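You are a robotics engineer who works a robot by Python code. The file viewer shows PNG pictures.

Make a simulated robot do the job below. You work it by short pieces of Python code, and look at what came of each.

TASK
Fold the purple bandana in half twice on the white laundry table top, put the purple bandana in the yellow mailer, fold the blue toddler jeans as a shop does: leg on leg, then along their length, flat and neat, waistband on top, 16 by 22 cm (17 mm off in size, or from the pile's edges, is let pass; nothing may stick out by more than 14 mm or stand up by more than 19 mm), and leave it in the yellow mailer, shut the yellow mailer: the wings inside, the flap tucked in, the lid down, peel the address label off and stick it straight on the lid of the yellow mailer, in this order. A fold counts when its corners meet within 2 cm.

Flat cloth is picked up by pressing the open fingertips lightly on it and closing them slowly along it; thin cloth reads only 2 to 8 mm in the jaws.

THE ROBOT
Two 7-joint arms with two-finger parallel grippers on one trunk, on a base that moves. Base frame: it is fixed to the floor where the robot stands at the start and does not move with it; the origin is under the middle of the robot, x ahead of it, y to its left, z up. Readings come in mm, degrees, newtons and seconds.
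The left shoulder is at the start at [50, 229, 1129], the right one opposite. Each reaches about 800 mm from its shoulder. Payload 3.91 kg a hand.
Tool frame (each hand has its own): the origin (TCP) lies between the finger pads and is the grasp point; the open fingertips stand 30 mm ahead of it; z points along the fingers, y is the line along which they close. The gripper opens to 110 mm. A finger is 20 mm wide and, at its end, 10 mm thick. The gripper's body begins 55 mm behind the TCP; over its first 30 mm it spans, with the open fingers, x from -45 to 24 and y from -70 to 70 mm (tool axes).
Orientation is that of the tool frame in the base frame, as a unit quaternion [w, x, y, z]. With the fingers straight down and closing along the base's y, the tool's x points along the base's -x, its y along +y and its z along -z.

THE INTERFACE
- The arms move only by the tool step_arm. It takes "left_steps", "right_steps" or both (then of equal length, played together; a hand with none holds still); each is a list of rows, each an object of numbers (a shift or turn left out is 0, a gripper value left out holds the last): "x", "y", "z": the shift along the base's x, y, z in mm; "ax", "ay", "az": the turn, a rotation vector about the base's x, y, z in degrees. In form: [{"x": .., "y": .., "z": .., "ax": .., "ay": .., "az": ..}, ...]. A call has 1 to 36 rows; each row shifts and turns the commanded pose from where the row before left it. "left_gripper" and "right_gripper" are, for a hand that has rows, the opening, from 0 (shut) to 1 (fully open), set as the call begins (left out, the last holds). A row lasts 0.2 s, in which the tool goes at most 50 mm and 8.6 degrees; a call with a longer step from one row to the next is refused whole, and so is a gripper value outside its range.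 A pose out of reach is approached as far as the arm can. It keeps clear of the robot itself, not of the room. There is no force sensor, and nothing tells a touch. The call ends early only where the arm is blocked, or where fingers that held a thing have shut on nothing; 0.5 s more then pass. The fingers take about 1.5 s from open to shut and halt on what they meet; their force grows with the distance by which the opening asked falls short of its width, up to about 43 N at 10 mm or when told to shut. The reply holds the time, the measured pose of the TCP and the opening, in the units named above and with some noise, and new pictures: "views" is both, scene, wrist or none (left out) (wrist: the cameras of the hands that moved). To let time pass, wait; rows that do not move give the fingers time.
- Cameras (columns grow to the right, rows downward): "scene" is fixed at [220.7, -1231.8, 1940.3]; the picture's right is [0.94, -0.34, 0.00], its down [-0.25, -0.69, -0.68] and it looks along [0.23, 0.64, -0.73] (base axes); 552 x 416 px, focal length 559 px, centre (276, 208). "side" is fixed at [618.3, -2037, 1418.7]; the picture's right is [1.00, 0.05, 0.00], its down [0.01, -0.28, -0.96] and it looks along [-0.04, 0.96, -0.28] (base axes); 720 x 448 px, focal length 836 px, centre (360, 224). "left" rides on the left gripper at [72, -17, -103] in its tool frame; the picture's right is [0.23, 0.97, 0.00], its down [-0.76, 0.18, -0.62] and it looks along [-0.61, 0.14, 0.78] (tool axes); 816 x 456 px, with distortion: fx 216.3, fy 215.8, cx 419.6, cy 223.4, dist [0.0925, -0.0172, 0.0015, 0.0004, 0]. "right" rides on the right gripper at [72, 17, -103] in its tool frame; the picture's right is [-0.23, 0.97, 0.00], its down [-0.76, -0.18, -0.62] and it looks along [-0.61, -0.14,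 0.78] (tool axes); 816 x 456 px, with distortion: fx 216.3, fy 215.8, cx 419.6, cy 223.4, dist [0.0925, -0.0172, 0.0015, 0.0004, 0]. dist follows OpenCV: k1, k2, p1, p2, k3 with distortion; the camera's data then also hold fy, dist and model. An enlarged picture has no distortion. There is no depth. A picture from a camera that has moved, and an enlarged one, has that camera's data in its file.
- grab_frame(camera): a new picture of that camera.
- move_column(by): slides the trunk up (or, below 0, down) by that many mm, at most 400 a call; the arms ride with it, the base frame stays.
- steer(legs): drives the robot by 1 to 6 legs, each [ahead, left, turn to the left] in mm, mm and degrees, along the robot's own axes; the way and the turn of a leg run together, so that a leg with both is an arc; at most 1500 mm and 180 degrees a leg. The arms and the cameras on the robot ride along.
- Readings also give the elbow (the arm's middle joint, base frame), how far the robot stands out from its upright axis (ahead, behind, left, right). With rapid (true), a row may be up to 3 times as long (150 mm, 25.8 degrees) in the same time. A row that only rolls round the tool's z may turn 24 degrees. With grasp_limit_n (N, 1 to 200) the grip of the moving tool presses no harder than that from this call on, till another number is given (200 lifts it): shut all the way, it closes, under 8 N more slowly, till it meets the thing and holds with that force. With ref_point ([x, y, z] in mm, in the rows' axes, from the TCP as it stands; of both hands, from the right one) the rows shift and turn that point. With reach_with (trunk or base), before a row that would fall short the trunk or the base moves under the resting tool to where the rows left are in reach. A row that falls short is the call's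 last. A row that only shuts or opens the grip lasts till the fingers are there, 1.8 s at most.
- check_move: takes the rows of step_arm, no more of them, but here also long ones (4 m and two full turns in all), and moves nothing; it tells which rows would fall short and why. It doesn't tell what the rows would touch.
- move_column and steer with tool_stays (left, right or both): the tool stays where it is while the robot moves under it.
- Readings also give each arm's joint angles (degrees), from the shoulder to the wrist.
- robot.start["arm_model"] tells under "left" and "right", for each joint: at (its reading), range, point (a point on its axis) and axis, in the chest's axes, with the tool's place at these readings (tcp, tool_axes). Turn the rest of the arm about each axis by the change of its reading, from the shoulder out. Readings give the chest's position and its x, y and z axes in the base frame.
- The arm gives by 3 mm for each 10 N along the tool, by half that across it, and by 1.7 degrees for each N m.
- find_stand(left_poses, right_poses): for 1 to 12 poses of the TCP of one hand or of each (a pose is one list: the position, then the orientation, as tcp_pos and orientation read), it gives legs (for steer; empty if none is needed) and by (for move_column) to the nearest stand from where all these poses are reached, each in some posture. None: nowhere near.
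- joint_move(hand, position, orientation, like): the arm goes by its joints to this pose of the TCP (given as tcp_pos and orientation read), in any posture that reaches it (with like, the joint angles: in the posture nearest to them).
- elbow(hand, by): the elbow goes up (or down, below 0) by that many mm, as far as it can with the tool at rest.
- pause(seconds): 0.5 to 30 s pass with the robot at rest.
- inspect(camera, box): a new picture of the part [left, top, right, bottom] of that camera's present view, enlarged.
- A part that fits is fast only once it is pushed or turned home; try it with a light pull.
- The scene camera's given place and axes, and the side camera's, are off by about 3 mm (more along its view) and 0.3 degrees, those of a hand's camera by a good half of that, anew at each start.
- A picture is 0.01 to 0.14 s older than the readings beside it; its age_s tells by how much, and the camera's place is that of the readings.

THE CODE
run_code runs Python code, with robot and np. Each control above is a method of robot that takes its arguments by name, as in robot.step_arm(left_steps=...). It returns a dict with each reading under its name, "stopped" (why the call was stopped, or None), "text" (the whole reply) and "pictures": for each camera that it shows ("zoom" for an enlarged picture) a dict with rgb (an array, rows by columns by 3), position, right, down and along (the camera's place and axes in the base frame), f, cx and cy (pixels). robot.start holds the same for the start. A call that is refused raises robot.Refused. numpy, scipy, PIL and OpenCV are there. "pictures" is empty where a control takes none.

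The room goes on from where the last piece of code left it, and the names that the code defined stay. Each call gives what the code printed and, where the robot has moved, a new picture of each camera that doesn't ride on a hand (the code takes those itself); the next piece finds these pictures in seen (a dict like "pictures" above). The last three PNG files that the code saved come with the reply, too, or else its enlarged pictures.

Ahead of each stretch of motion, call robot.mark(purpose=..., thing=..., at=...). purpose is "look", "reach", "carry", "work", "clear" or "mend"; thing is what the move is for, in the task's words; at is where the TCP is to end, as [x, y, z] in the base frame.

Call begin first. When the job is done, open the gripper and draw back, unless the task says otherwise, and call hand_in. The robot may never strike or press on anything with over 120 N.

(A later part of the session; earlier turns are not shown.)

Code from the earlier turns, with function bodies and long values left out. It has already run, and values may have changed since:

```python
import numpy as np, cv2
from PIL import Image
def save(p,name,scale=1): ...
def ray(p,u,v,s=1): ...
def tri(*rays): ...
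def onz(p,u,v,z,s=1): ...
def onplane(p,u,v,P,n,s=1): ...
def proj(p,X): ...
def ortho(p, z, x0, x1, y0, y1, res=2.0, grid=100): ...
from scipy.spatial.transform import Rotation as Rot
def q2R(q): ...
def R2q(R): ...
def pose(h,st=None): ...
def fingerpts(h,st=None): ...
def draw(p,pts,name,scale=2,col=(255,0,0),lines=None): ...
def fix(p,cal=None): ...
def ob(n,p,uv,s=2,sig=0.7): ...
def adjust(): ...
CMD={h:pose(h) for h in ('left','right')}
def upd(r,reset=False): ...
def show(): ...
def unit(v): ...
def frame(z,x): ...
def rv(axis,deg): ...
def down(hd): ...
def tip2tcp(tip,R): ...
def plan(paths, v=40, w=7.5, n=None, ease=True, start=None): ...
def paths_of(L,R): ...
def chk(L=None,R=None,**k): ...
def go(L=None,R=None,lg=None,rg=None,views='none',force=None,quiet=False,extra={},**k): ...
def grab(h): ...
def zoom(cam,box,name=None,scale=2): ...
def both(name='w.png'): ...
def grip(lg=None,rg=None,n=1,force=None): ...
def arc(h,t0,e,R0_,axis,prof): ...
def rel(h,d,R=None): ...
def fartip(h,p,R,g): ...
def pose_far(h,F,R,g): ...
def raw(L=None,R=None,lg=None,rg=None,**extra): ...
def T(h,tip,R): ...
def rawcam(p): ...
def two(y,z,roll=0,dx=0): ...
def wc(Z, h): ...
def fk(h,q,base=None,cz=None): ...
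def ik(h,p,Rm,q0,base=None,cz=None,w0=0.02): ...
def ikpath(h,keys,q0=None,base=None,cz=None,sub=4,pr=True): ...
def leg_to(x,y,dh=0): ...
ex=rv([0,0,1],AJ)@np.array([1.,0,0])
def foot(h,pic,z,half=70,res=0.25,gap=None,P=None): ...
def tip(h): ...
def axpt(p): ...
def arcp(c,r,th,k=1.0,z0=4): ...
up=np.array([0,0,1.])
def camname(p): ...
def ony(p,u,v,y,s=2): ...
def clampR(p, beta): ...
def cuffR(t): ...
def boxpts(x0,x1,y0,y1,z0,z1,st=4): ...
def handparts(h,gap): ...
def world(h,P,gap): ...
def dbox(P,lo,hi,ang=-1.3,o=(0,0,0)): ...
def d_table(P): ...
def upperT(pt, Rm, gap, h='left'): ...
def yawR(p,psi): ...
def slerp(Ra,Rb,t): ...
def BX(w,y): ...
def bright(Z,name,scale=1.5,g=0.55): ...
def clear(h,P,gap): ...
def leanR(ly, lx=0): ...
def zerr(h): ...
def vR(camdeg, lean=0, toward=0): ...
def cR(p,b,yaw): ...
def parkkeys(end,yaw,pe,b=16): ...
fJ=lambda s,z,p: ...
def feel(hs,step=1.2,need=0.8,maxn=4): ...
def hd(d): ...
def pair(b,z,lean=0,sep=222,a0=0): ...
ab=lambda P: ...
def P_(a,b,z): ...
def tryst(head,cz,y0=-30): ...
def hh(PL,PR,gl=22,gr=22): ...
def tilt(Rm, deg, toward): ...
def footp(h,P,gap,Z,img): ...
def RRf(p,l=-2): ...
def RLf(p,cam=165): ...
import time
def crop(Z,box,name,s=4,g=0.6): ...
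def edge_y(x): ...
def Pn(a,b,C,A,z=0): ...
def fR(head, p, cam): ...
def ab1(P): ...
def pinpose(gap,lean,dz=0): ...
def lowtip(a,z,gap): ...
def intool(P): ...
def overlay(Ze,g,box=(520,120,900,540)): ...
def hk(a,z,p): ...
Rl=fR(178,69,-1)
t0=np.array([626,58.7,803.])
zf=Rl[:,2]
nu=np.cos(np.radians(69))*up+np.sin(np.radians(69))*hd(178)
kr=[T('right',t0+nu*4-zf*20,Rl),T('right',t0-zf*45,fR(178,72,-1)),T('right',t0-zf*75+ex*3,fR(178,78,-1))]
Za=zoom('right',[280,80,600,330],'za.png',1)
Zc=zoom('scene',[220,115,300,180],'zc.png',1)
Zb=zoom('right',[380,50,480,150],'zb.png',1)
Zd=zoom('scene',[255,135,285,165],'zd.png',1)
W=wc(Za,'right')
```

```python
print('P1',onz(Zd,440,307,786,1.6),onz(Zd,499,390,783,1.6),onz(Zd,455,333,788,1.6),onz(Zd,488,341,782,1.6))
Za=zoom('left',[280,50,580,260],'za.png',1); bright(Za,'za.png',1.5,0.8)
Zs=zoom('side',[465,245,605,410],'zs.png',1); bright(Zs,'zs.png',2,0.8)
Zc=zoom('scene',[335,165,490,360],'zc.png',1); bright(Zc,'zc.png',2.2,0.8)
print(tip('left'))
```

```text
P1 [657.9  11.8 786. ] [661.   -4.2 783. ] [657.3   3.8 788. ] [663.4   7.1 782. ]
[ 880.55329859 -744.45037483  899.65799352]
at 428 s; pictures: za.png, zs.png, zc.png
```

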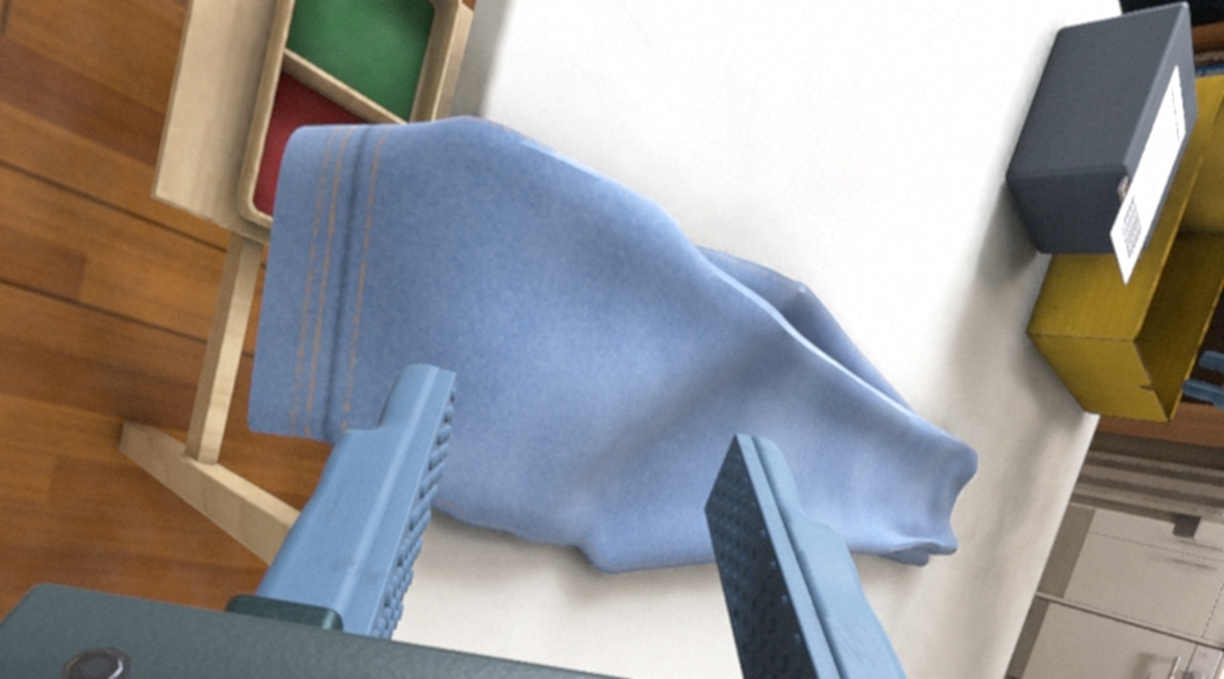

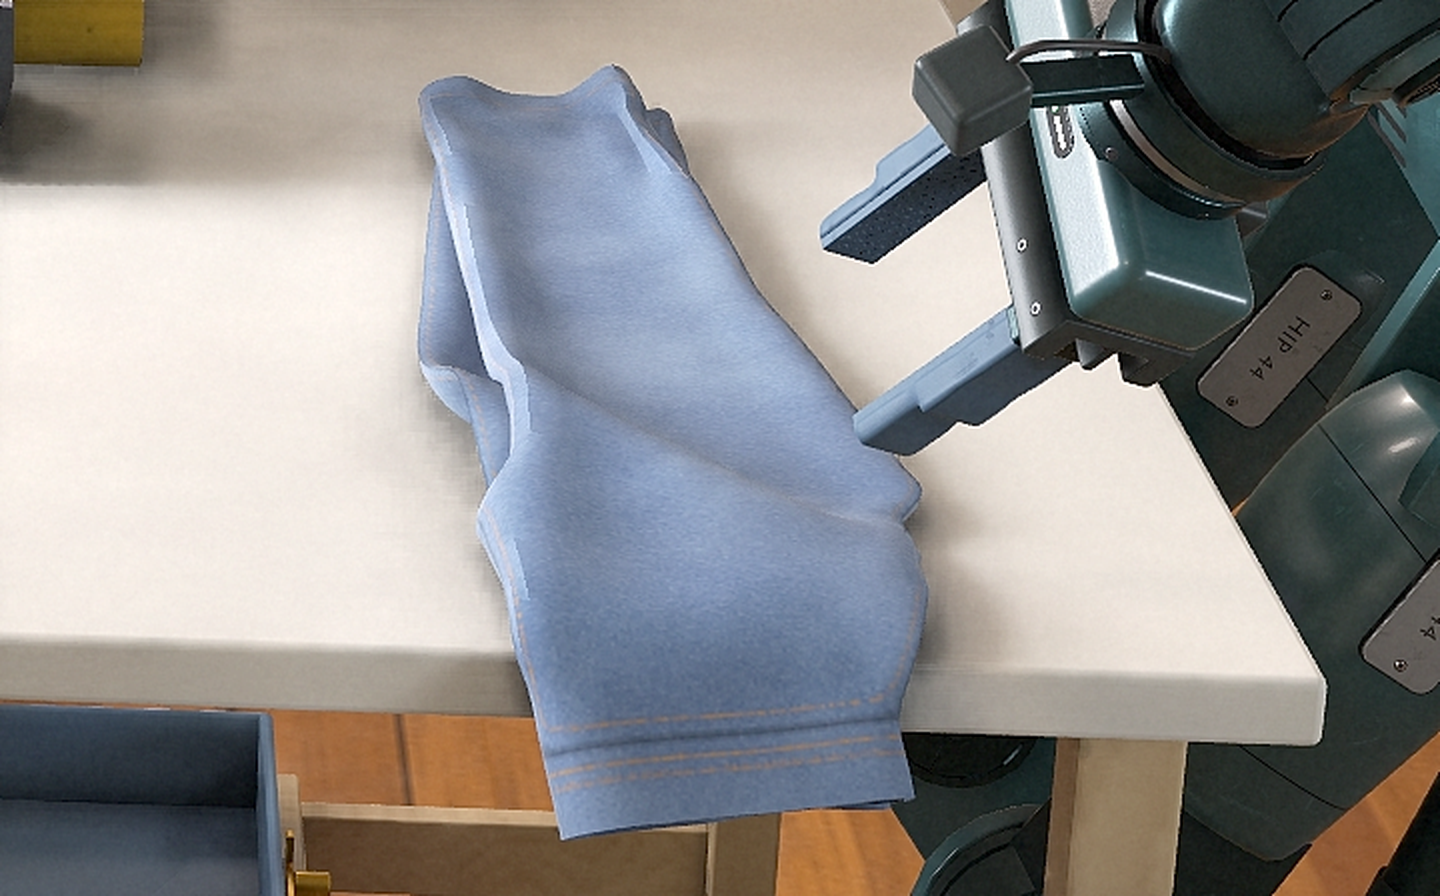

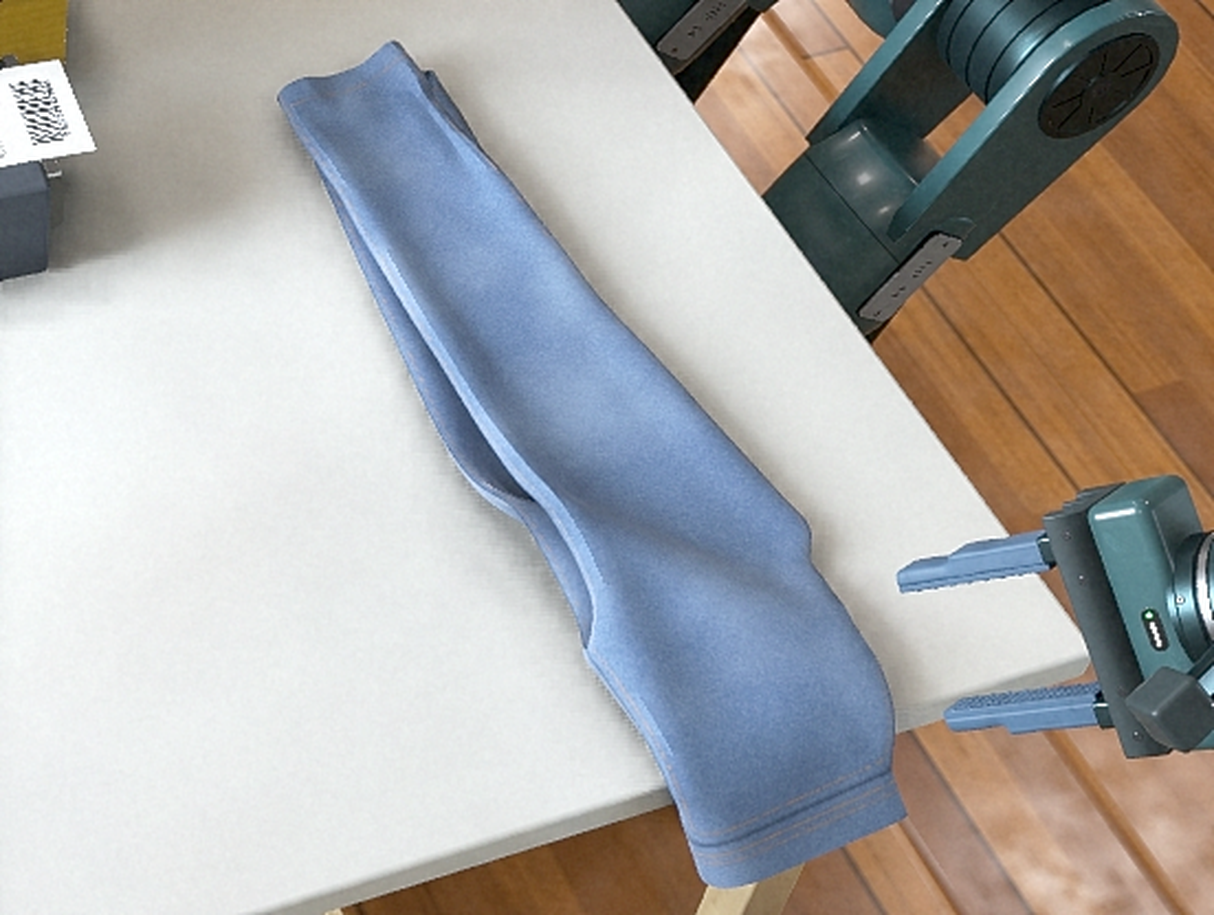

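```python
W=wc(Za,'left')
P={}
for n,l,s,c in [('waist seam',(293,130),(562,838),(708,886)),('waist outer',(249,429),(914,799),(906,818)),('band seam',(358,126),(545,755),(694,848)),('band outer',(327,443),(898,716),(890,772))]:
    p,e=tri(ray(W,*l,1.5),ray(Zs,*s,2),ray(Zc,*c,2.2)); P[n]=p; print(n,p,e,tri(ray(Zs,*s,2),ray(Zc,*c,2.2)))
for n,s,c in [('crotch',(477,515),(585,650)),('hip ruck',(920,490),(808,528)),('low inseam',(420,360),(468,478)),('cuff in',(420,97),(278,97)),('cuff out',(612,66),(392,42)),('cuff low out',(660,109),(432,70)),('hump',(520,365),(560,495))]:
    p,e=tri(ray(Zs,*s,2),ray(Zc,*c,2.2)); P[n]=p; print(n,p,e)
print('table edge',onz(Zc,500,850,777.6,2.2),onz(Zc,1000,690,777.6,2.2))
print('edge by left cam',onz(W,482,110,777.6,1.5),onz(W,508,10,777.6,1.5),onz(W,410,600,777.6,1.5))
sc=zoom('scene',[335,165,490,360],None,1)
Image.fromarray(ortho(Zc if False else sc,790,760,1000,-800,-160,0.6,50)).save('o.png')
```

```text
waist seam [ 801.8 -754.   731.7] [3.3, 2.1, 1.5] (array([ 800.5, -753.2,  733. ]), [0.1, 0.1])
waist outer [ 906.2 -760.5  752.7] [1.1, 0.3, 1.3] (array([ 905.4, -762. ,  753.6]), [0.4, 0.4])
band seam [ 796.6 -741.3  753. ] [3.4, 2.3, 1.5] (array([ 795. , -741. ,  754.8]), [0.5, 0.5])
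band outer [ 903.4 -741.9  771.3] [1.8, 0.4, 2.1] (array([ 902.2, -744.3,  772.5]), [0.8, 0.8])
crotch [ 783.1 -637.1  789.6] [0.1, 0.1]
hip ruck [ 934.1 -608.9  789.3] [0.2, 0.2]
low inseam [ 773.5 -522.8  797.5] [0.2, 0.2]
cuff in [ 800.6 -216.6  791.1] [0.1, 0.1]
cuff out [ 881.7 -206.8  803.1] [0.3, 0.3]
cuff low out [ 899.9 -228.4  792.1] [0.8, 0.8]
hump [ 805.7 -558.9  812.1] [1.3, 1.3]
table edge [ 693.  -719.3  777.6] [ 978.9 -724.5  777.6]
edge by left cam [ 782.5 -714.4  777.6] [ 750.1 -713.3  777.6] [ 957.7 -696.5  777.6]
at 428 s; pictures: o.png
```

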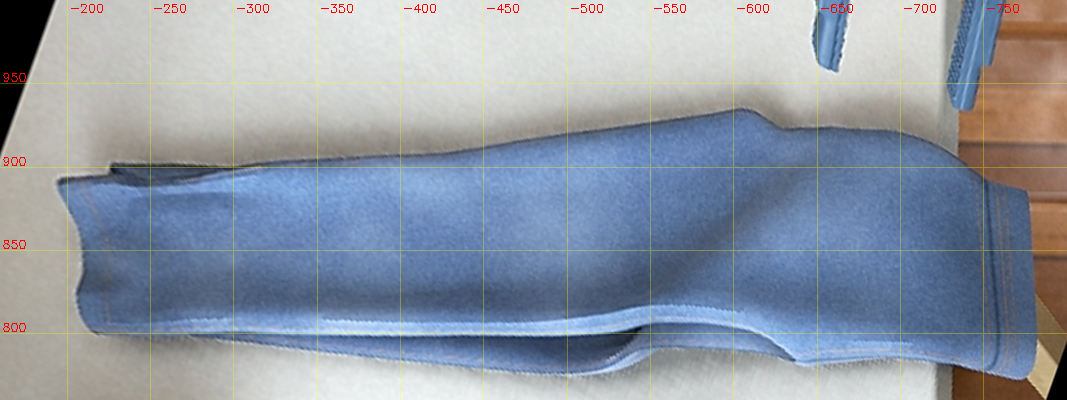

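```python
from scipy.linalg import solve_banded
def sim(path,Lg=38,Ltot=578,bite=33,th=9,speed=170,mu=0.35,N=44,yld=55,snap=None,release=True):
    # path: rows (y,z,pitch) of the fingertips; node 0 = at fingertips
    l=(Ltot-bite)/N; g=9810.; dt=1.2e-3; k=g*Lg**3/l**2
    path=np.array(path,float); seg=np.hypot(*np.diff(path[:,:2],axis=0).T); S=np.r_[0,np.cumsum(np.maximum(seg,10))]
    n=N+4; X=np.zeros((n,2)); 
    def clampX(y,z,p):
        d=np.array([np.cos(np.radians(p)),-np.sin(np.radians(p))]); return np.array([y,z])-d*np.arange(3,-1,-1)[:,None]*bite/3
    X[:4]=clampX(*path[0]); ang=np.radians(path[0,2]+(90-path[0,2])*(1-np.exp(-np.arange(1,N+1)/1.0)))
    X[4:]=X[3]+np.cumsum(np.c_[np.cos(ang),-np.sin(ang)]*l,axis=0)
    L=np.r_[[bite/3]*3,[l]*N]; V=np.zeros_like(X); rest=np.zeros(n-2); w=np.r_[np.zeros(4),np.ones(N)]
    I,J=np.meshgrid(np.arange(n),np.arange(n-1),indexing='ij'); far=np.abs(I-J-0.5)>2.6
    Tt=S[-1]/speed; out=[]; nxt=0; t=-0.5; it=0
    while t<Tt+(1.2 if release else 0.5):
        s=np.clip(t*speed,0,S[-1]); held=not(release and t>Tt+0.3)
        if not held: w[:]=1
        E=np.diff(X,axis=0); Ln=np.hypot(*E.T); U=E/Ln[:,None]; Nn=np.c_[-U[:,1],U[:,0]]
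        a=np.arctan2(U[:-1,0]*U[1:,1]-U[:-1,1]*U[1:,0],(U[:-1]*U[1:]).sum(1)); y_=np.radians(yld)
        rest=np.clip(rest,a-y_,a+y_); M=k*(a-rest); F=np.zeros_like(X); F[:,1]-=g
        f1=-M[:,None]*Nn[:-1]/Ln[:-1,None]; f2=-M[:,None]*Nn[1:]/Ln[1:,None]
        F[:-2]+=f1; F[2:]+=f2; F[1:-1]-=f1+f2
        kc=1.5e5
        fl=780.6+th/2+10*np.clip((X[:,0]+14)/10,0,1); pen=np.maximum(fl-X[:,1],0); F[:,1]+=kc*pen-(pen>0)*150*V[:,1]
        low=X[:,1]<859; F[:,0]+=kc*low*(np.maximum(-127+th/2-X[:,0],0)-np.maximum(X[:,0]-127+th/2,0))
        if it%8==0:
            D=X[:,None]-(X[:-1]+X[1:])[None]/2; ci,cj=np.nonzero(far&(np.hypot(D[...,0],D[...,1])<th+l))
        fr=None
        if len(ci):
            tt=np.clip(((X[ci]-X[cj])*U[cj]).sum(1)/Ln[cj],0,1); Dv=X[ci]-X[cj]-E[cj]*tt[:,None]; dd=np.hypot(*Dv.T)+1e-9; pn=np.maximum(th-dd,0)*((tt>0)&(tt<1)); nn=Dv/dd[:,None]
            f=0.3*kc*pn; vr=V[ci]-V[cj]*(1-tt[:,None])-V[cj+1]*tt[:,None]; tg=np.c_[-nn[:,1],nn[:,0]]; vt=(vr*tg).sum(1)
            ff=f[:,None]*nn-np.clip(vt*0.15/dt,-0.6*f,0.6*f)[:,None]*tg
            np.add.at(F,ci,ff); np.add.at(F,cj,-ff*(1-tt[:,None])); np.add.at(F,cj+1,-ff*tt[:,None])
        V+=dt*F*w[:,None]; V*=1-7*dt
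        V[:,0]-=np.clip(V[:,0],-mu*kc*pen*dt,mu*kc*pen*dt)
        Xn=X+dt*V
        if held: Xn[:4]=clampX(*[np.interp(s,S,path[:,i]) for i in range(3)])
        for _ in range(2):
            E=np.diff(Xn,axis=0); Ln=np.hypot(*E.T); U2=E/Ln[:,None]; C=Ln-L
            A=np.zeros((3,n-1)); A[1]=w[:-1]+w[1:]+1e-4; off=-w[1:-1]*(U2[:-1]*U2[1:]).sum(1); A[0,1:]=off; A[2,:-1]=off
            if held: C[:3]=0
            lam=solve_banded((1,1),A,C,check_finite=False); Xn[:-1]+=(w[:-1]*lam)[:,None]*U2; Xn[1:]-=(w[1:]*lam)[:,None]*U2
        V=(Xn-X)/dt; X=Xn
        if t>=0 and nxt<len(S) and s>=S[nxt]: out.append(X.copy()); nxt+=1
        t+=dt; it+=1
    out.append(X.copy()); return out
def drawsim(outs,name='sim.png'):
    im=np.full((760,420*len(outs),3),255,np.uint8)
    for m,out in enumerate(outs):
        f=lambda P:np.c_[420*m+210+P[:,0]*1.3,750-(P[:,1]-775)*1.3].astype(np.int32)
        cv2.polylines(im,[f(np.array([[-127,859],[-127,780.6],[127,780.6],[127,859.]]))],False,(200,160,0),2)
        for i,X in enumerate(out): cv2.polylines(im,[f(X)],False,(255,0,0) if i==len(out)-1 else (150-int(150*i/len(out)),150,200),2 if i==len(out)-1 else 1,cv2.LINE_AA)
    Image.fromarray(im).save(name)
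def simres(X):
    return dict(cuff=X[-1].round(),waist=X[0].round(),nose1=round(X[20:,0].min()-4.5),nose2=round(X[:30,0].max()+4.5),top=round(X[:,1].max()+4.5))
path0=[(10,1350,25),(10,1332,25),(-12,1322,25),(-55,1290,25),(-95,1252,27),(-118,1222,28),(-105,1200,28),(-60,1160,28),(0,1105,28),(60,1045,28),(92,1005,28),(85,980,30),(40,935,38),(-10,885,50),(-50,845,60),(-72,822,65)]
t0_=time.time(); outs=[sim(path0,Lg) for Lg in (30,42)]; print(time.time()-t0_)
for o in outs: print(simres(o[-1]))
drawsim(outs)
```

```text
1.5453779697418213
{'cuff': array([-34., 785.]), 'waist': array([-97., 805.]), 'nose1': -127, 'nose2': 61, 'top': 825}
{'cuff': array([ 70., 795.]), 'waist': array([-82., 821.]), 'nose1': -125, 'nose2': 75, 'top': 845}
at 428 s; pictures: sim.png
```

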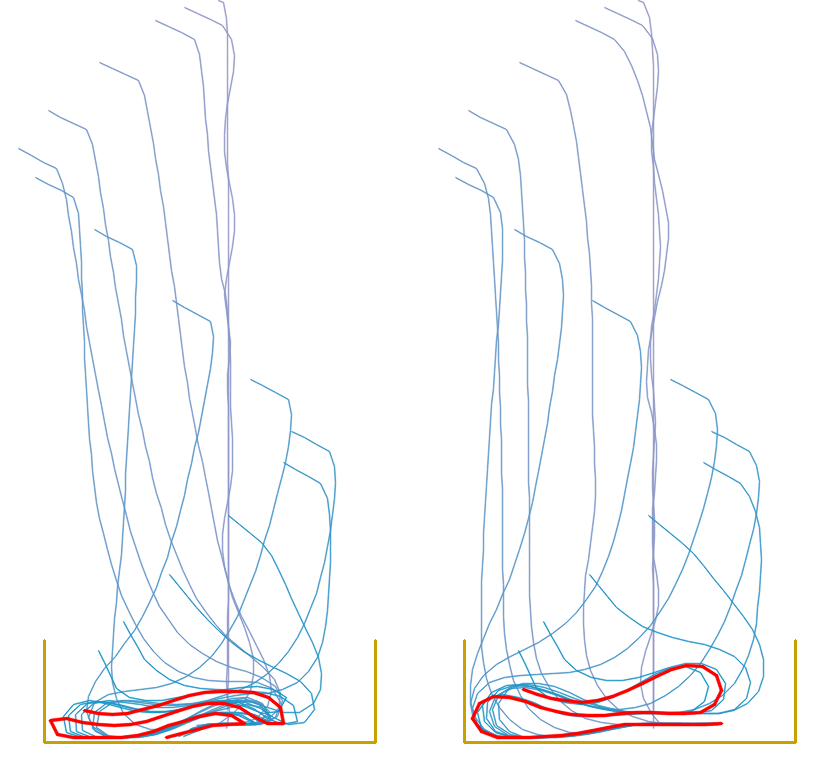

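```python
BETA=29
def cR2(p,yaw=-1.5): return cR(p,BETA,yaw)
Rg=cR(28,BETA,6); zf=Rg[:,2]; ng=Rg[:,1]*np.sign(Rg[2,1])
def lowL(p,gap): return T('left',np.array(p,float)+ng*gap/2,Rg)
kl=[lowL((905,-800,760),92),lowL((897,-778,724),92),lowL((867,-729,721),92)]
ql,w=ikpath('left',kl+[lowL((868,-739,782),8)])
lift=[T('left',np.array(p,float),cR(pp,BETA,yw)) for p,pp,yw in [((862,-690,900),40,6),((850,-580,1030),40,6),((838,-460,1160),36,6),((826,-340,1290),28,6),((800,-260,1400),20,4),((700,-120,1440),15,1),((577,0,1430),14,-1.5),((577,0,1340),20,-1.5),((575,-120,1220),28,-1.5),((578,40,1060),28,-1.5),((579,95,1000),28,-1.5),((577,0,890),50,-1.5),((575,-70,825),68,-1.5)]]
for cz in (1280,1220):
    print(cz); q,w=ikpath('left',lift,ql,cz=cz)
for k in lift[-3:]: print(clear('left',k,8))
RV=frame(np.cos(np.radians(20))*hd(205)-np.sin(np.radians(20))*up,up)
kr=[T('right',np.array([690,62,905.]),slerp(CMD['right'][1],RV,0.35)),T('right',np.array([742,70,880.]),RV)]
q,w=ikpath('right',kr); print([clear('right',k,17)['front'] for k in kr])
r=chk(L=kl,R=[T('right',np.array([672,60,900.]),slerp(CMD['right'][1],RV,0.15))]+kr)
```

```text
left [ 923. -799.  812.] q [  29.   76. -102.   31.   28.   95.  -65.] err 0.0 0.0 elb [1104. -714. 1075.]
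left [ 915. -777.  776.] q [ 18.  72. -84.  30.  19.  91. -65.] err 0.0 0.0 elb [1107. -706. 1050.]
left [ 885. -728.  773.] q [ 16.  77. -76.  50.  15.  76. -65.] err 0.0 0.0 elb [1116. -717. 1078.]
left [ 888. -758.  797.] q [ 15.  78. -72.  44.  12.  82. -61.] err 0.0 0.0 elb [1118. -717. 1081.]
1280
left [ 882. -707.  916.] q [ 12.  90. -70.  74.  13.  55. -69.] err 0.0 0.0 elb [1135. -729. 1264.]
left [ 870. -597. 1046.] q [ 15. 113. -64. 112.  17.  36. -63.] err 0.0 0.0 elb [1165. -713. 1383.]
left [ 858. -479. 1175.] q [ 22. 125. -45. 135.  15.  24. -37.] err 0.0 0.0 elb [1197. -683. 1441.]
left [ 846. -360. 1302.] q [ 17. 128.  -7. 140.  10.  14.   4.] err 0.0 0.0 elb [1183. -667. 1467.]
left [ 819. -282. 1408.] q [  0. 131.  27. 128.   1.  13.  34.] err 0.0 0.0 elb [1131. -645. 1492.]
left [ 718. -144. 1446.] q [-59. 144.  90. 101. -83.  26. 104.] err 3.1 0.5 elb [ 925. -576. 1414.]
left [ 594.  -25. 1436.] q [-63. 144.  81.  97. -78.   8.  93.] err 151.1 9.3 elb [ 916. -576. 1396.]
left [ 594.  -24. 1348.] q [-63. 144.  74. 100. -86.   7.  97.] err 151.6 7.8 elb [ 915. -577. 1394.]
left [ 592. -142. 1232.] q [-63. 144.  60.  97. -48.   6.  52.] err 75.3 4.4 elb [ 914. -578. 1389.]
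left [ 595.   18. 1072.] q [ -63.  144.   53.  110. -161.    4.  164.] err 256.0 1.6 elb [ 914. -579. 1387.]
left [ 596.   73. 1012.] q [ -63.  144.   51.  113. -161.    5.  163.] err 326.1 4.2 elb [ 914. -579. 1387.]
left [594. -16. 909.] q [ -63.  144.   41.  112. -153.    6.  143.] err 313.9 6.3 elb [ 914. -581. 1384.]
left [593. -79. 849.] q [ -63.  144.   36.  112. -138.    9.  118.] err 311.5 13.3 elb [ 914. -583. 1383.]
1220
left [ 882. -707.  916.] q [ 13. 100. -70.  83.  14.  55. -66.] err 0.0 0.0 elb [1146. -728. 1256.]
left [ 870. -597. 1046.] q [ 19. 122. -62. 116.  15.  40. -54.] err 0.0 0.0 elb [1187. -695. 1362.]
left [ 858. -479. 1175.] q [ 32. 129. -41. 134.   1.  30. -13.] err 0.0 0.0 elb [1231. -674. 1384.]
left [ 846. -360. 1302.] q [ 21. 126.   2. 134. -10.  23.  34.] err 0.0 0.0 elb [1195. -672. 1398.]
left [ 819. -282. 1408.] q [ -3. 129.  39. 119. -20.  23.  60.] err 0.0 0.0 elb [1123. -651. 1425.]
left [ 718. -144. 1446.] q [-54. 144.  90.  96. -71.  28.  96.] err 16.4 3.0 elb [ 939. -577. 1375.]
left [ 594.  -25. 1436.] q [-63. 144.  87.  95. -75.  11.  91.] err 158.8 12.5 elb [ 917. -576. 1338.]
left [ 594.  -24. 1348.] q [-63. 144.  80.  98. -79.  10.  91.] err 151.3 10.8 elb [ 916. -576. 1336.]
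left [ 592. -142. 1232.] q [-63. 144.  67.  94. -55.  12.  60.] err 63.9 5.9 elb [ 914. -577. 1332.]
left [ 595.   18. 1072.] q [ -63.  144.   57.  109. -155.    4.  159.] err 232.7 2.3 elb [ 914. -578. 1329.]
left [ 596.   73. 1012.] q [ -63.  144.   55.  112. -161.    5.  164.] err 300.3 2.1 elb [ 914. -579. 1328.]
left [594. -16. 909.] q [ -63.  144.   45.  111. -140.    7.  130.] err 280.2 8.1 elb [ 914. -581. 1325.]
left [593. -79. 849.] q [ -63.  144.   40.  111. -129.   10.  110.] err 273.4 14.6 elb [ 914. -582. 1324.]
{'wall-y': (171, 'rail'), 'wall+y': (131, 'f-'), 'front': (128, 'rail'), 'lid': (51, 'cam'), 'disp': (198, 'rail')}
{'wall-y': (59, 'rail'), 'wall+y': (117, 'f+'), 'front': (62, 'rail'), 'lid': (50, 'cam'), 'disp': (95, 'rail')}
{'wall-y': (4, 'rail'), 'wall+y': (176, 'rail'), 'front': (26, 'back'), 'lid': (50, 'cam'), 'disp': (23, 'rail')}
right [709.  61. 937.] q [  85.   54.  -97.  114. -132.   69.  124.] err 0.0 0.0 elb [ 992.  286. 1141.]
right [769.  84. 898.] q [ -11.   53.   -9.  120. -137.   21.    5.] err 0.0 0.0 elb [1206.  281.  969.]
[(37, 'f+'), (47, 'f+')]
19 rows: every row is in reach
at 428 s; pictures: scene, side
```

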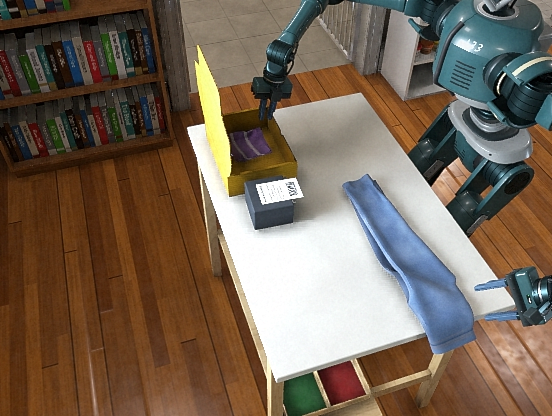

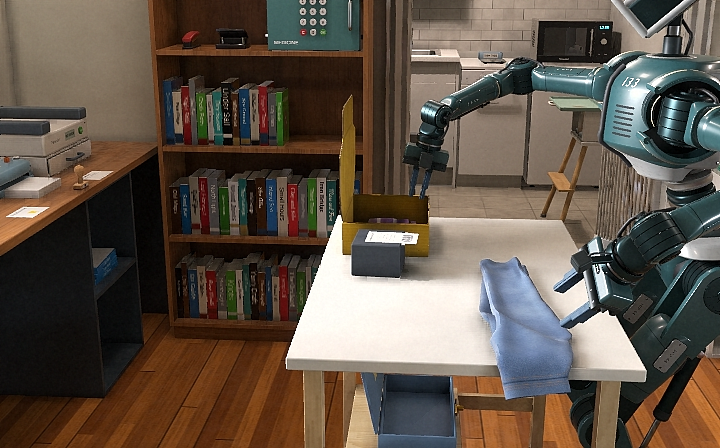

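```python
def chklong(h,keys,start=None):
    p0,R0_=CMD[h] if start is None else start; rows=[]
    for p,Rm in keys:
        rows.append(dict(zip(('x','y','z','ax','ay','az'),map(float,np.r_[p-p0,Rot.from_matrix(Rm@R0_.T).as_rotvec(degrees=True)])))); p0,R0_=p,Rm
    r=robot.check_move(**{h+'_steps':rows}); print(r['text'][:1200]); return r
r=chklong('left',kl+[lowL((868,-739,782),8)]+lift)
# as if the trunk stood 60 or 120 higher: lower the poses instead
for dz in (60,120):
    r=chklong('left',kl+[lowL((868,-739,782),8)]+[(p-up*dz,R_) for p,R_ in lift])
import inspect as _i
```

```text
left hand would fall short: row 11 (row 11: the arm is stretched; short by 11.0 mm and 0.0 degrees; another posture of the arm reaches the last pose; with reach_with the robot looks for a place from which the rows are in reach)
every row is in reach
left hand would fall short: row 15, 16, 17 (row 15: joint 2 at its end (1 is at the shoulder); short by 16.0 mm and 0.0 degrees; the last pose is in reach with the trunk moved by -150.0 mm; with reach_with the robot looks for a place from which the rows are in reach)
at 428 s; pictures: scene, side
```

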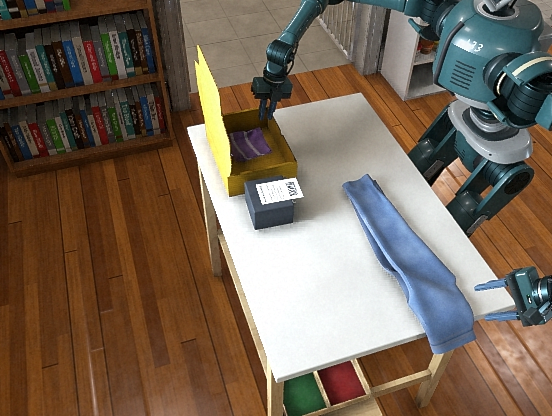

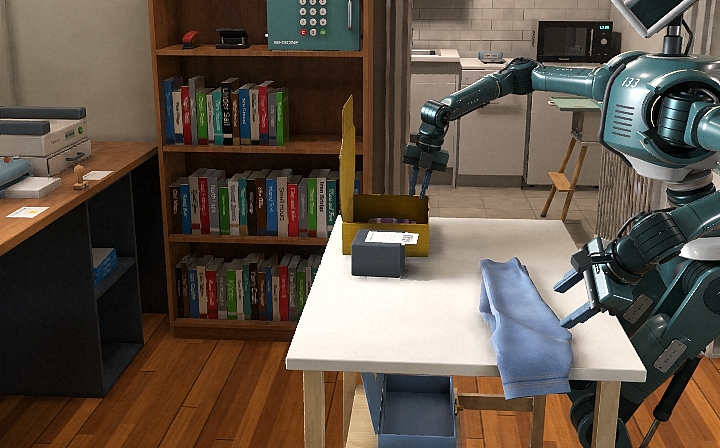

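```python
kr=[T('right',np.array([675,60,905.]),slerp(CMD['right'][1],RV,0.2)),T('right',np.array([712,66,935.]),slerp(CMD['right'][1],RV,0.6)),T('right',np.array([748,74,950.]),RV)]
print([hh(k,kr[-1],8,17) for k in lift[-5:]])
kl=[lowL((908,-812,790),92),lowL((906,-796,738),92),lowL((895,-775,722),92)]
r=chk(L=kl,R=kr)
if 'every row' in r['text']:
    robot.mark(purpose='reach',thing='blue toddler jeans',at=lowL((867,-729,721),92)[0].round().tolist())
    go(L=kl,R=kr,lg=92)
    Za=zoom('left',[250,40,620,290],'za.png',1); bright(Za,'za.png',1.5,0.7)
    b=grab('right'); bright(b,'r.png',1.5,0.7)
```

```text
[(348, 'f-', 'f-'), (165, 'back', 'f-'), (108, 'back', 'f+'), (127, 'back', 'f-'), (149, 'rail', 'f-')]
18 rows: every row is in reach
left [ 913.2 -773.2  774.3] err [0.1 0.7 0.1] [-0.1 -0.3 -0.1] gap 92.1 elb [1084.0, -703.1, 1057.9] q [37.7, 70.4, -123.9, 31.7, 40.9, 92.9, -70.1]
right [775.8  86.9 966.9] err [ 0.8 -0.7 -1. ] [ 0.2  0.2 -0.2] gap 17.0 elb [1176.1, 339.0, 1082.8] q [-2.2, 77.0, -19.7, 128.8, -164.6, 19.1, 54.1]
t 432.9 base [1217.4, -193.2, 177.6] chest [1219.7, -193.0, 1159.7] out [490.0, 300.0, 780.0, 600.0] stopped None
at 433 s; pictures: scene, side, za.png, r.png
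```

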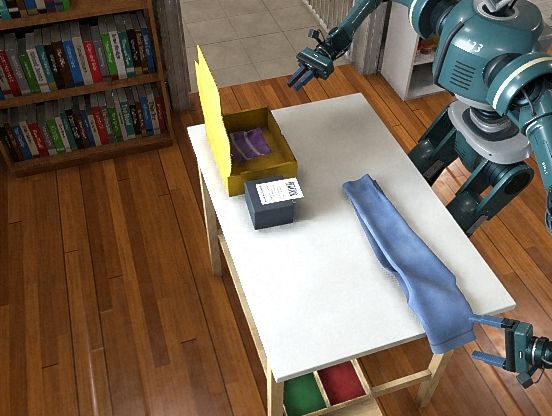

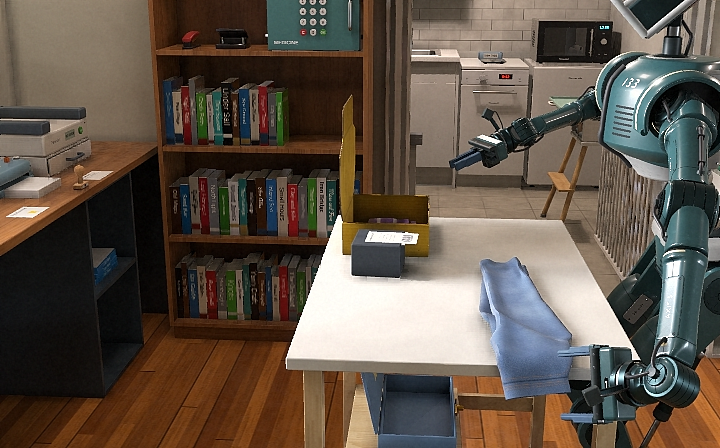

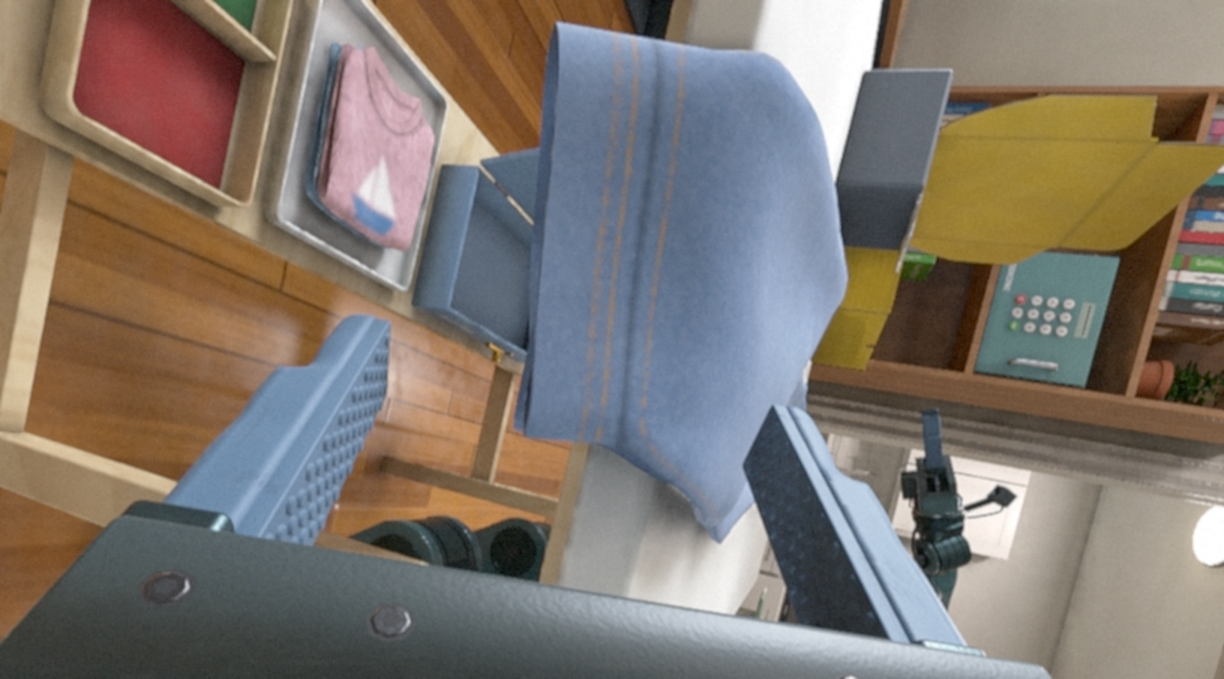

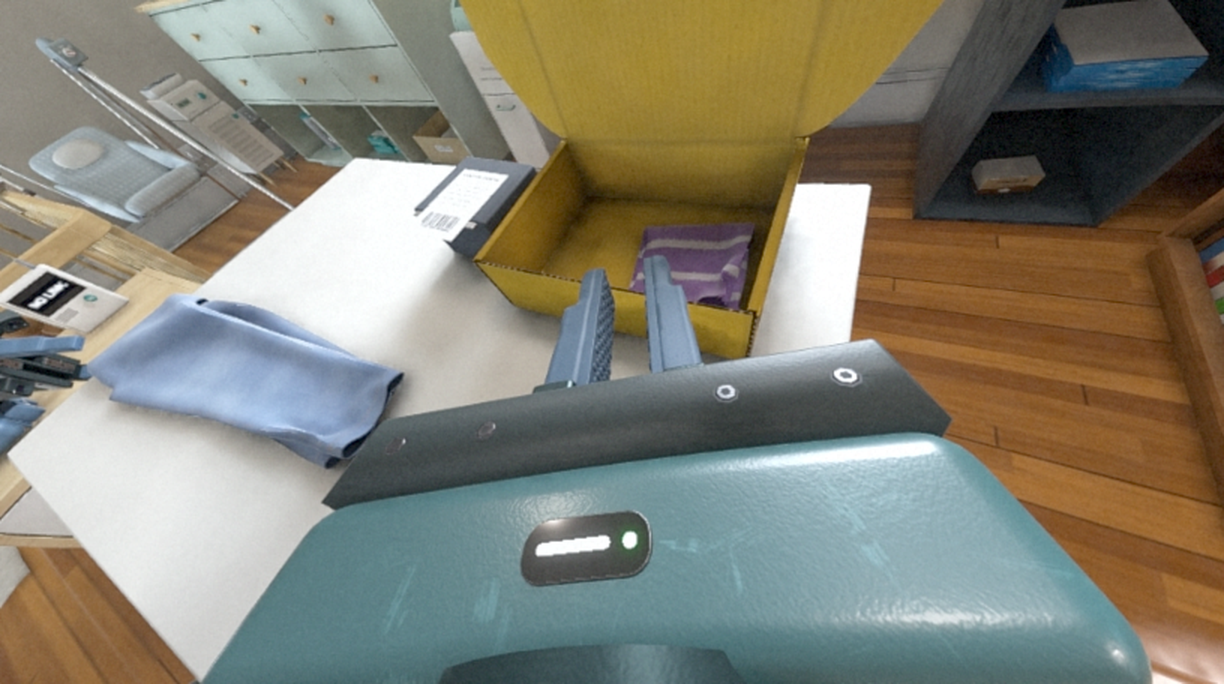

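```python
W2=wc(Za,'left')
for n,l1,l2 in [('seam',(293,130),(557,23)),('outer',(249,429),(525,436)),('band outer',(327,443),(615,449))]:
    print(n,tri(ray(W,*l1,1.5),ray(W2,*l2,1.5)))
print('lower layer corner',ony(W2,516,430,-756,1.5),'table bottom edge',ony(W2,560,580,-716,1.5),ony(W2,585,450,-716,1.5),ony(W2,686,40,-714,1.5))
print(W2['position'])
```

```text
seam (array([ 805. , -757.9,  734.9]), [0.4, 0.4])
outer (array([ 906.5, -759.4,  752.6]), [0.1, 0.1])
band outer (array([ 904.3, -739.6,  770.3]), [0.1, 0.1])
lower layer corner [ 905. -756.  748.] table bottom edge [ 949. -716.  755.] [ 907. -716.  753.] [ 779. -714.  753.]
[ 904.84213249 -898.304779    819.39909449]
at 433 s; pictures: none, as the robot has not moved
```

```python
robot.mark(purpose='reach',thing='blue toddler jeans',at=lowL((868,-741,783),8)[0].round().tolist())
go(L=[lowL((867,-729,722),92),lowL((867,-730,730),92)],v=110,quiet=True)
raw(L=[lowL((867.5,-735,738),82),lowL((868,-740,748),67),lowL((868.5,-743,759),53),lowL((868.5,-744,771),44),lowL((868.5,-742,783),44)],lg=44)
Za=zoom('left',[280,40,580,290],'za.png',1); bright(Za,'za.png',1.5,0.7)
Zc=zoom('scene',[400,270,520,380],'zc.png',1); bright(Zc,'zc.png',2,0.8)
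```

```text
left [ 887.8 -751.6  813.6] err [ 0.3  0.5 -0.4] [-0.1 -0.3 -0.1] gap 43.9 elb [1104.0, -722.1, 1114.1] q [53.7, 81.6, -121.5, 51.4, 25.3, 80.7, -66.2]
right [775.8  86.9 966.9] err [ 0.8 -0.7 -1. ] [ 0.1  0.2 -0.2] gap 17.0 elb [1176.1, 339.1, 1082.0] q [-2.1, 77.0, -19.8, 128.8, -164.6, 19.2, 54.2]
t 435.2 base [1217.4, -193.2, 177.6] chest [1219.8, -193.0, 1159.7] out [490.0, 300.0, 760.0, 600.0] stopped None
at 435 s; pictures: scene, side, za.png, zc.png
```

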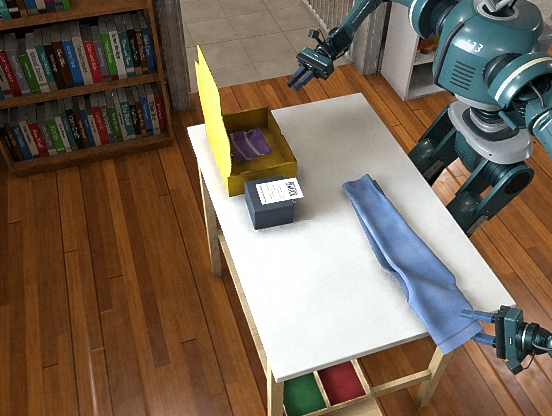

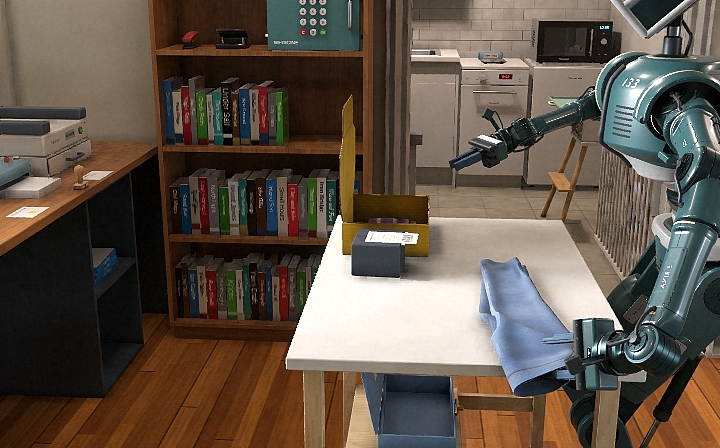

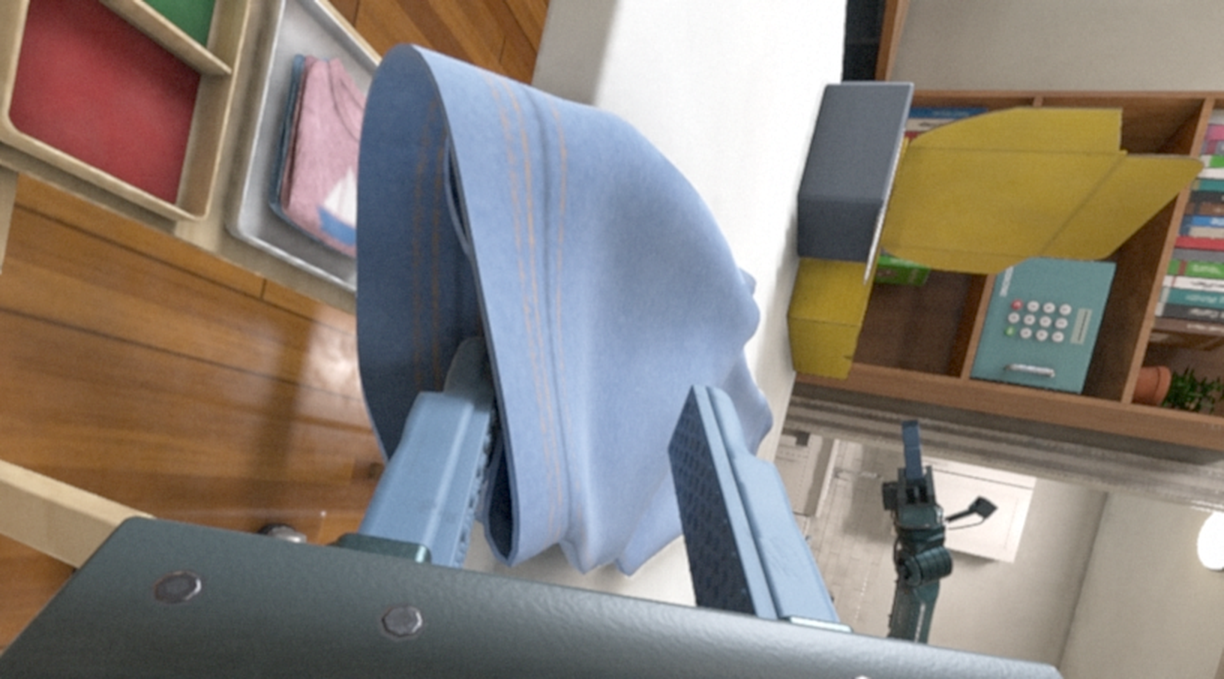

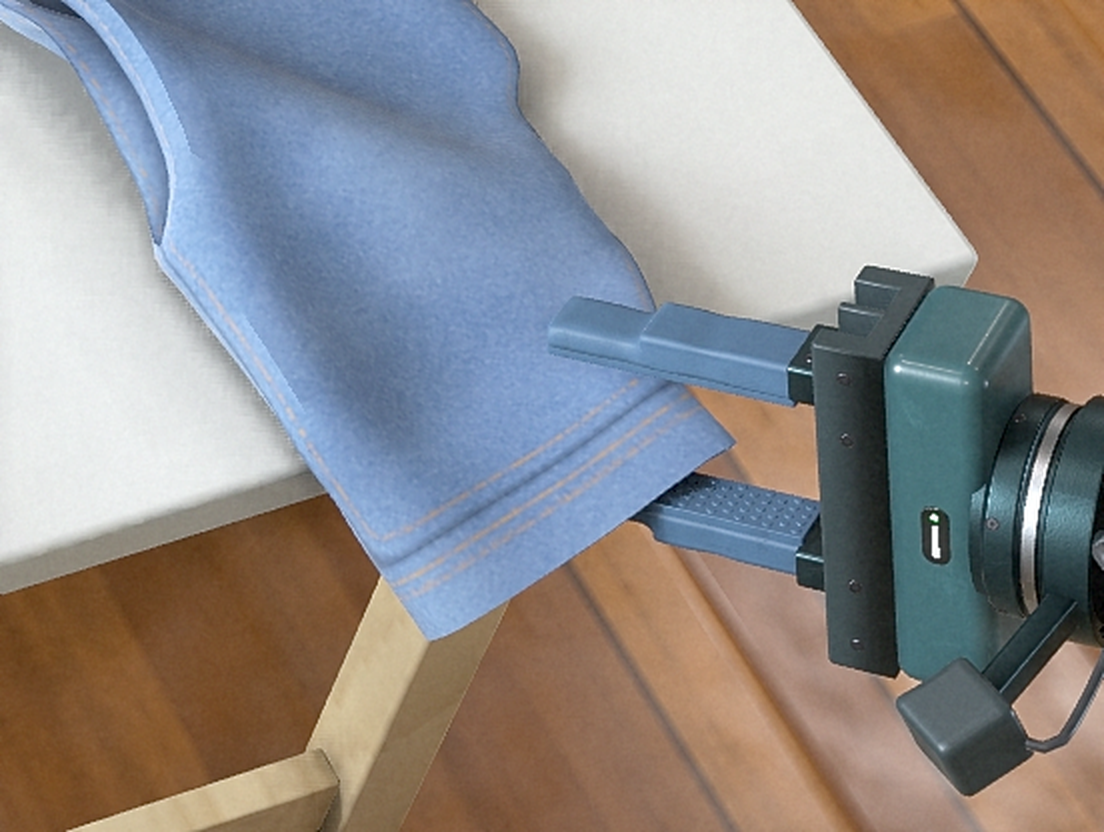

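```python
Zs=zoom('side',[490,335,600,410],'zs.png',1); bright(Zs,'zs.png',1.6,0.6)
Zb=zoom('left',[300,60,460,260],'zb.png',1); bright(Zb,'zb.png',1.6,0.5)
```

```text
at 435 s; pictures: zs.png, zb.png
```

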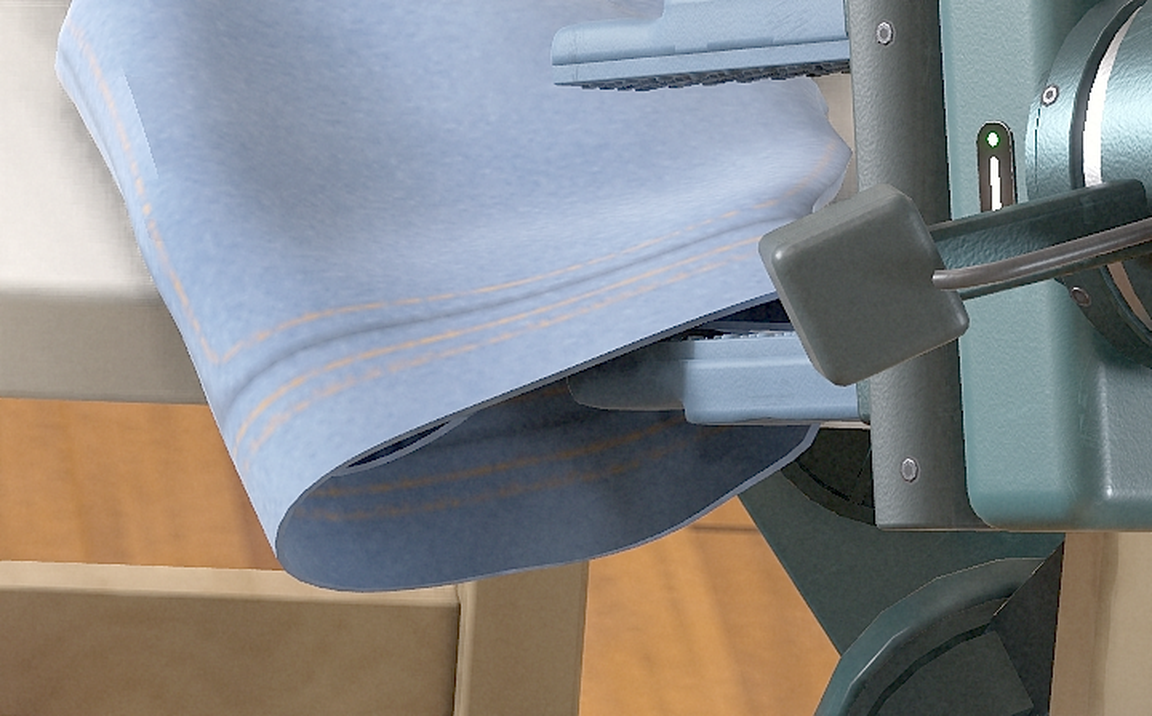

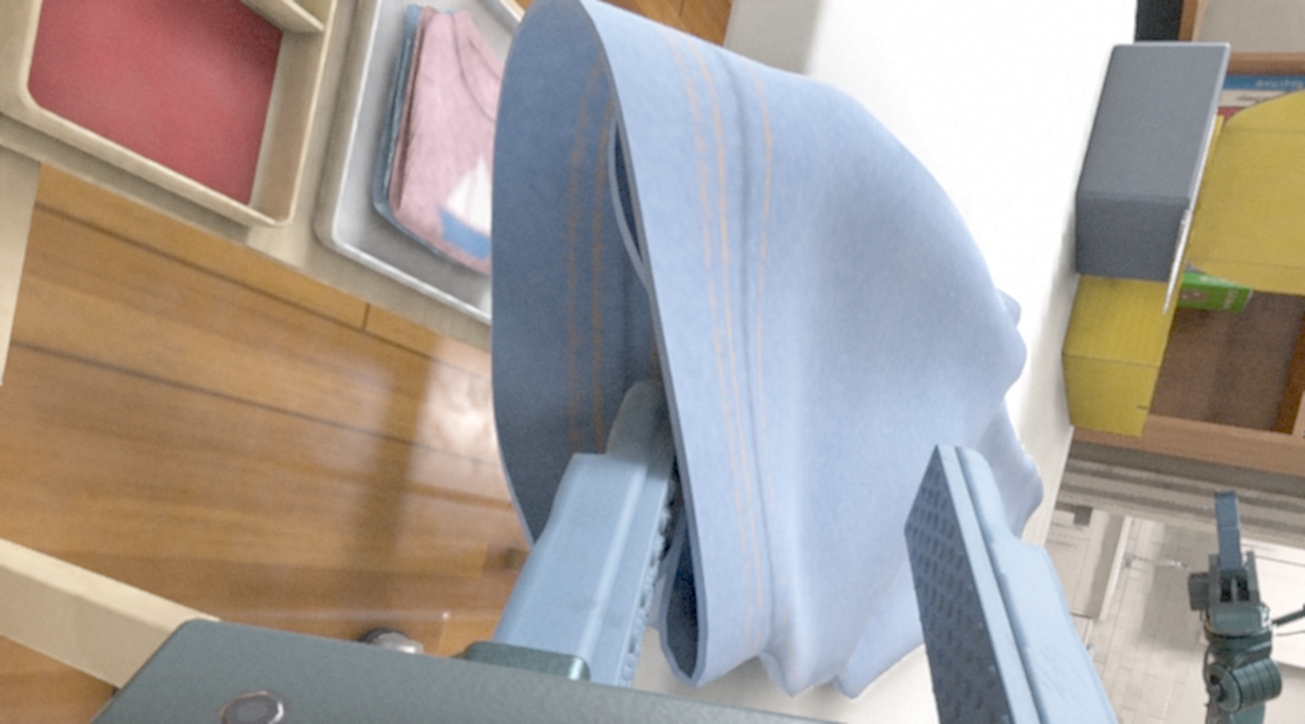

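```python
def curve3(Za_,pa,sa,Zb_,pb,sb):
    pb=np.array(pb,float); pbi=np.array([pb[i]+(pb[i+1]-pb[i])*t for i in range(len(pb)-1) for t in np.linspace(0,1,25,endpoint=False)])
    rb=[ray(Zb_,*u,sb) for u in pbi]; out=[]
    for u in pa:
        ra=ray(Za_,*u,sa); res=[]
        for r_ in rb:
            n=np.cross(ra[1],r_[1]); res.append(abs((ra[0]-r_[0])@n)/np.linalg.norm(n))
        out.append(tri(ra,rb[int(np.argmin(res))]))
    return out
Wb=wc(Zb,'left')
for o in curve3(Wb,[(520,25),(497,120),(491,220),(491,320),(495,430),(510,500),(528,545)],1.6,Zs,[(277,550),(300,580),(360,591),(480,580),(600,556),(700,517),(760,482),(805,450),(815,430)],1.6): print(o)
print('top edge')
for o in curve3(Wb,[(600,35),(625,130),(650,270),(672,400),(690,500),(703,620)],1.6,Zs,[(277,550),(290,510),(340,467),(470,408),(600,360),(700,322),(775,296)],1.6): print(o)
```

```text
(array([ 812.5, -770.5,  751.9]), [0.0, 0.0])
(array([ 824.3, -763.7,  744.2]), [0.0, 0.0])
(array([ 840. , -759.9,  743.6]), [0.0, 0.0])
(array([ 856.9, -757.3,  745.5]), [0.0, 0.0])
(array([ 876.3, -758.9,  753.1]), [0.1, 0.1])
(array([ 887.9, -758.3,  758.9]), [0.0, 0.0])
(array([ 895.4, -754.7,  761.9]), [0.0, 0.0])
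top edge
(array([ 818.1, -777.4,  773.8]), [0.0, 0.0])
(array([ 831.8, -778.6,  782.5]), [0.0, 0.0])
(array([ 847.4, -768.3,  784.3]), [0.0, 0.0])
(array([ 867.6, -780. ,  800.2]), [0.0, 0.0])
(array([ 880. , -791.7,  812.7]), [0.0, 0.0])
(array([ 912. , -678.1,  761.8]), [1.0, 1.0])
at 435 s; pictures: none, as the robot has not moved
```

```python
pt=(867.5,-740,784)
robot.mark(purpose='reach',thing='blue toddler jeans',at=lowL(pt,5)[0].round().tolist())
raw(L=[lowL(pt,22),lowL(pt,8),lowL(pt,5),lowL(pt,5),lowL(pt,5)],lg=0)
Zb=zoom('left',[300,60,500,270],'zb.png',1); bright(Zb,'zb.png',1.5,0.55)
Zc=zoom('scene',[400,270,520,380],'zc.png',1); bright(Zc,'zc.png',2,0.8)
Zs=zoom('side',[490,335,600,410],'zs.png',1); bright(Zs,'zs.png',1.5,0.6)
```

```text
left [ 888.2 -757.9  797.5] err [ 1.   1.4 -0.3] [-0.1 -0.2 -0.2] gap 4.8 elb [1090.1, -714.9, 1094.0] q [48.5, 76.9, -121.9, 44.1, 30.4, 84.6, -67.6]
right [775.8  86.9 966.9] err [ 0.8 -0.7 -1. ] [ 0.1  0.2 -0.2] gap 17.0 elb [1176.1, 339.1, 1082.9] q [-2.1, 77.0, -19.8, 128.8, -164.6, 19.2, 54.2]
t 436.5 base [1217.4, -193.2, 177.6] chest [1219.8, -193.0, 1159.7] out [490.0, 300.0, 770.0, 600.0] stopped None
at 437 s; pictures: scene, side, zb.png, zc.png, zs.png
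```

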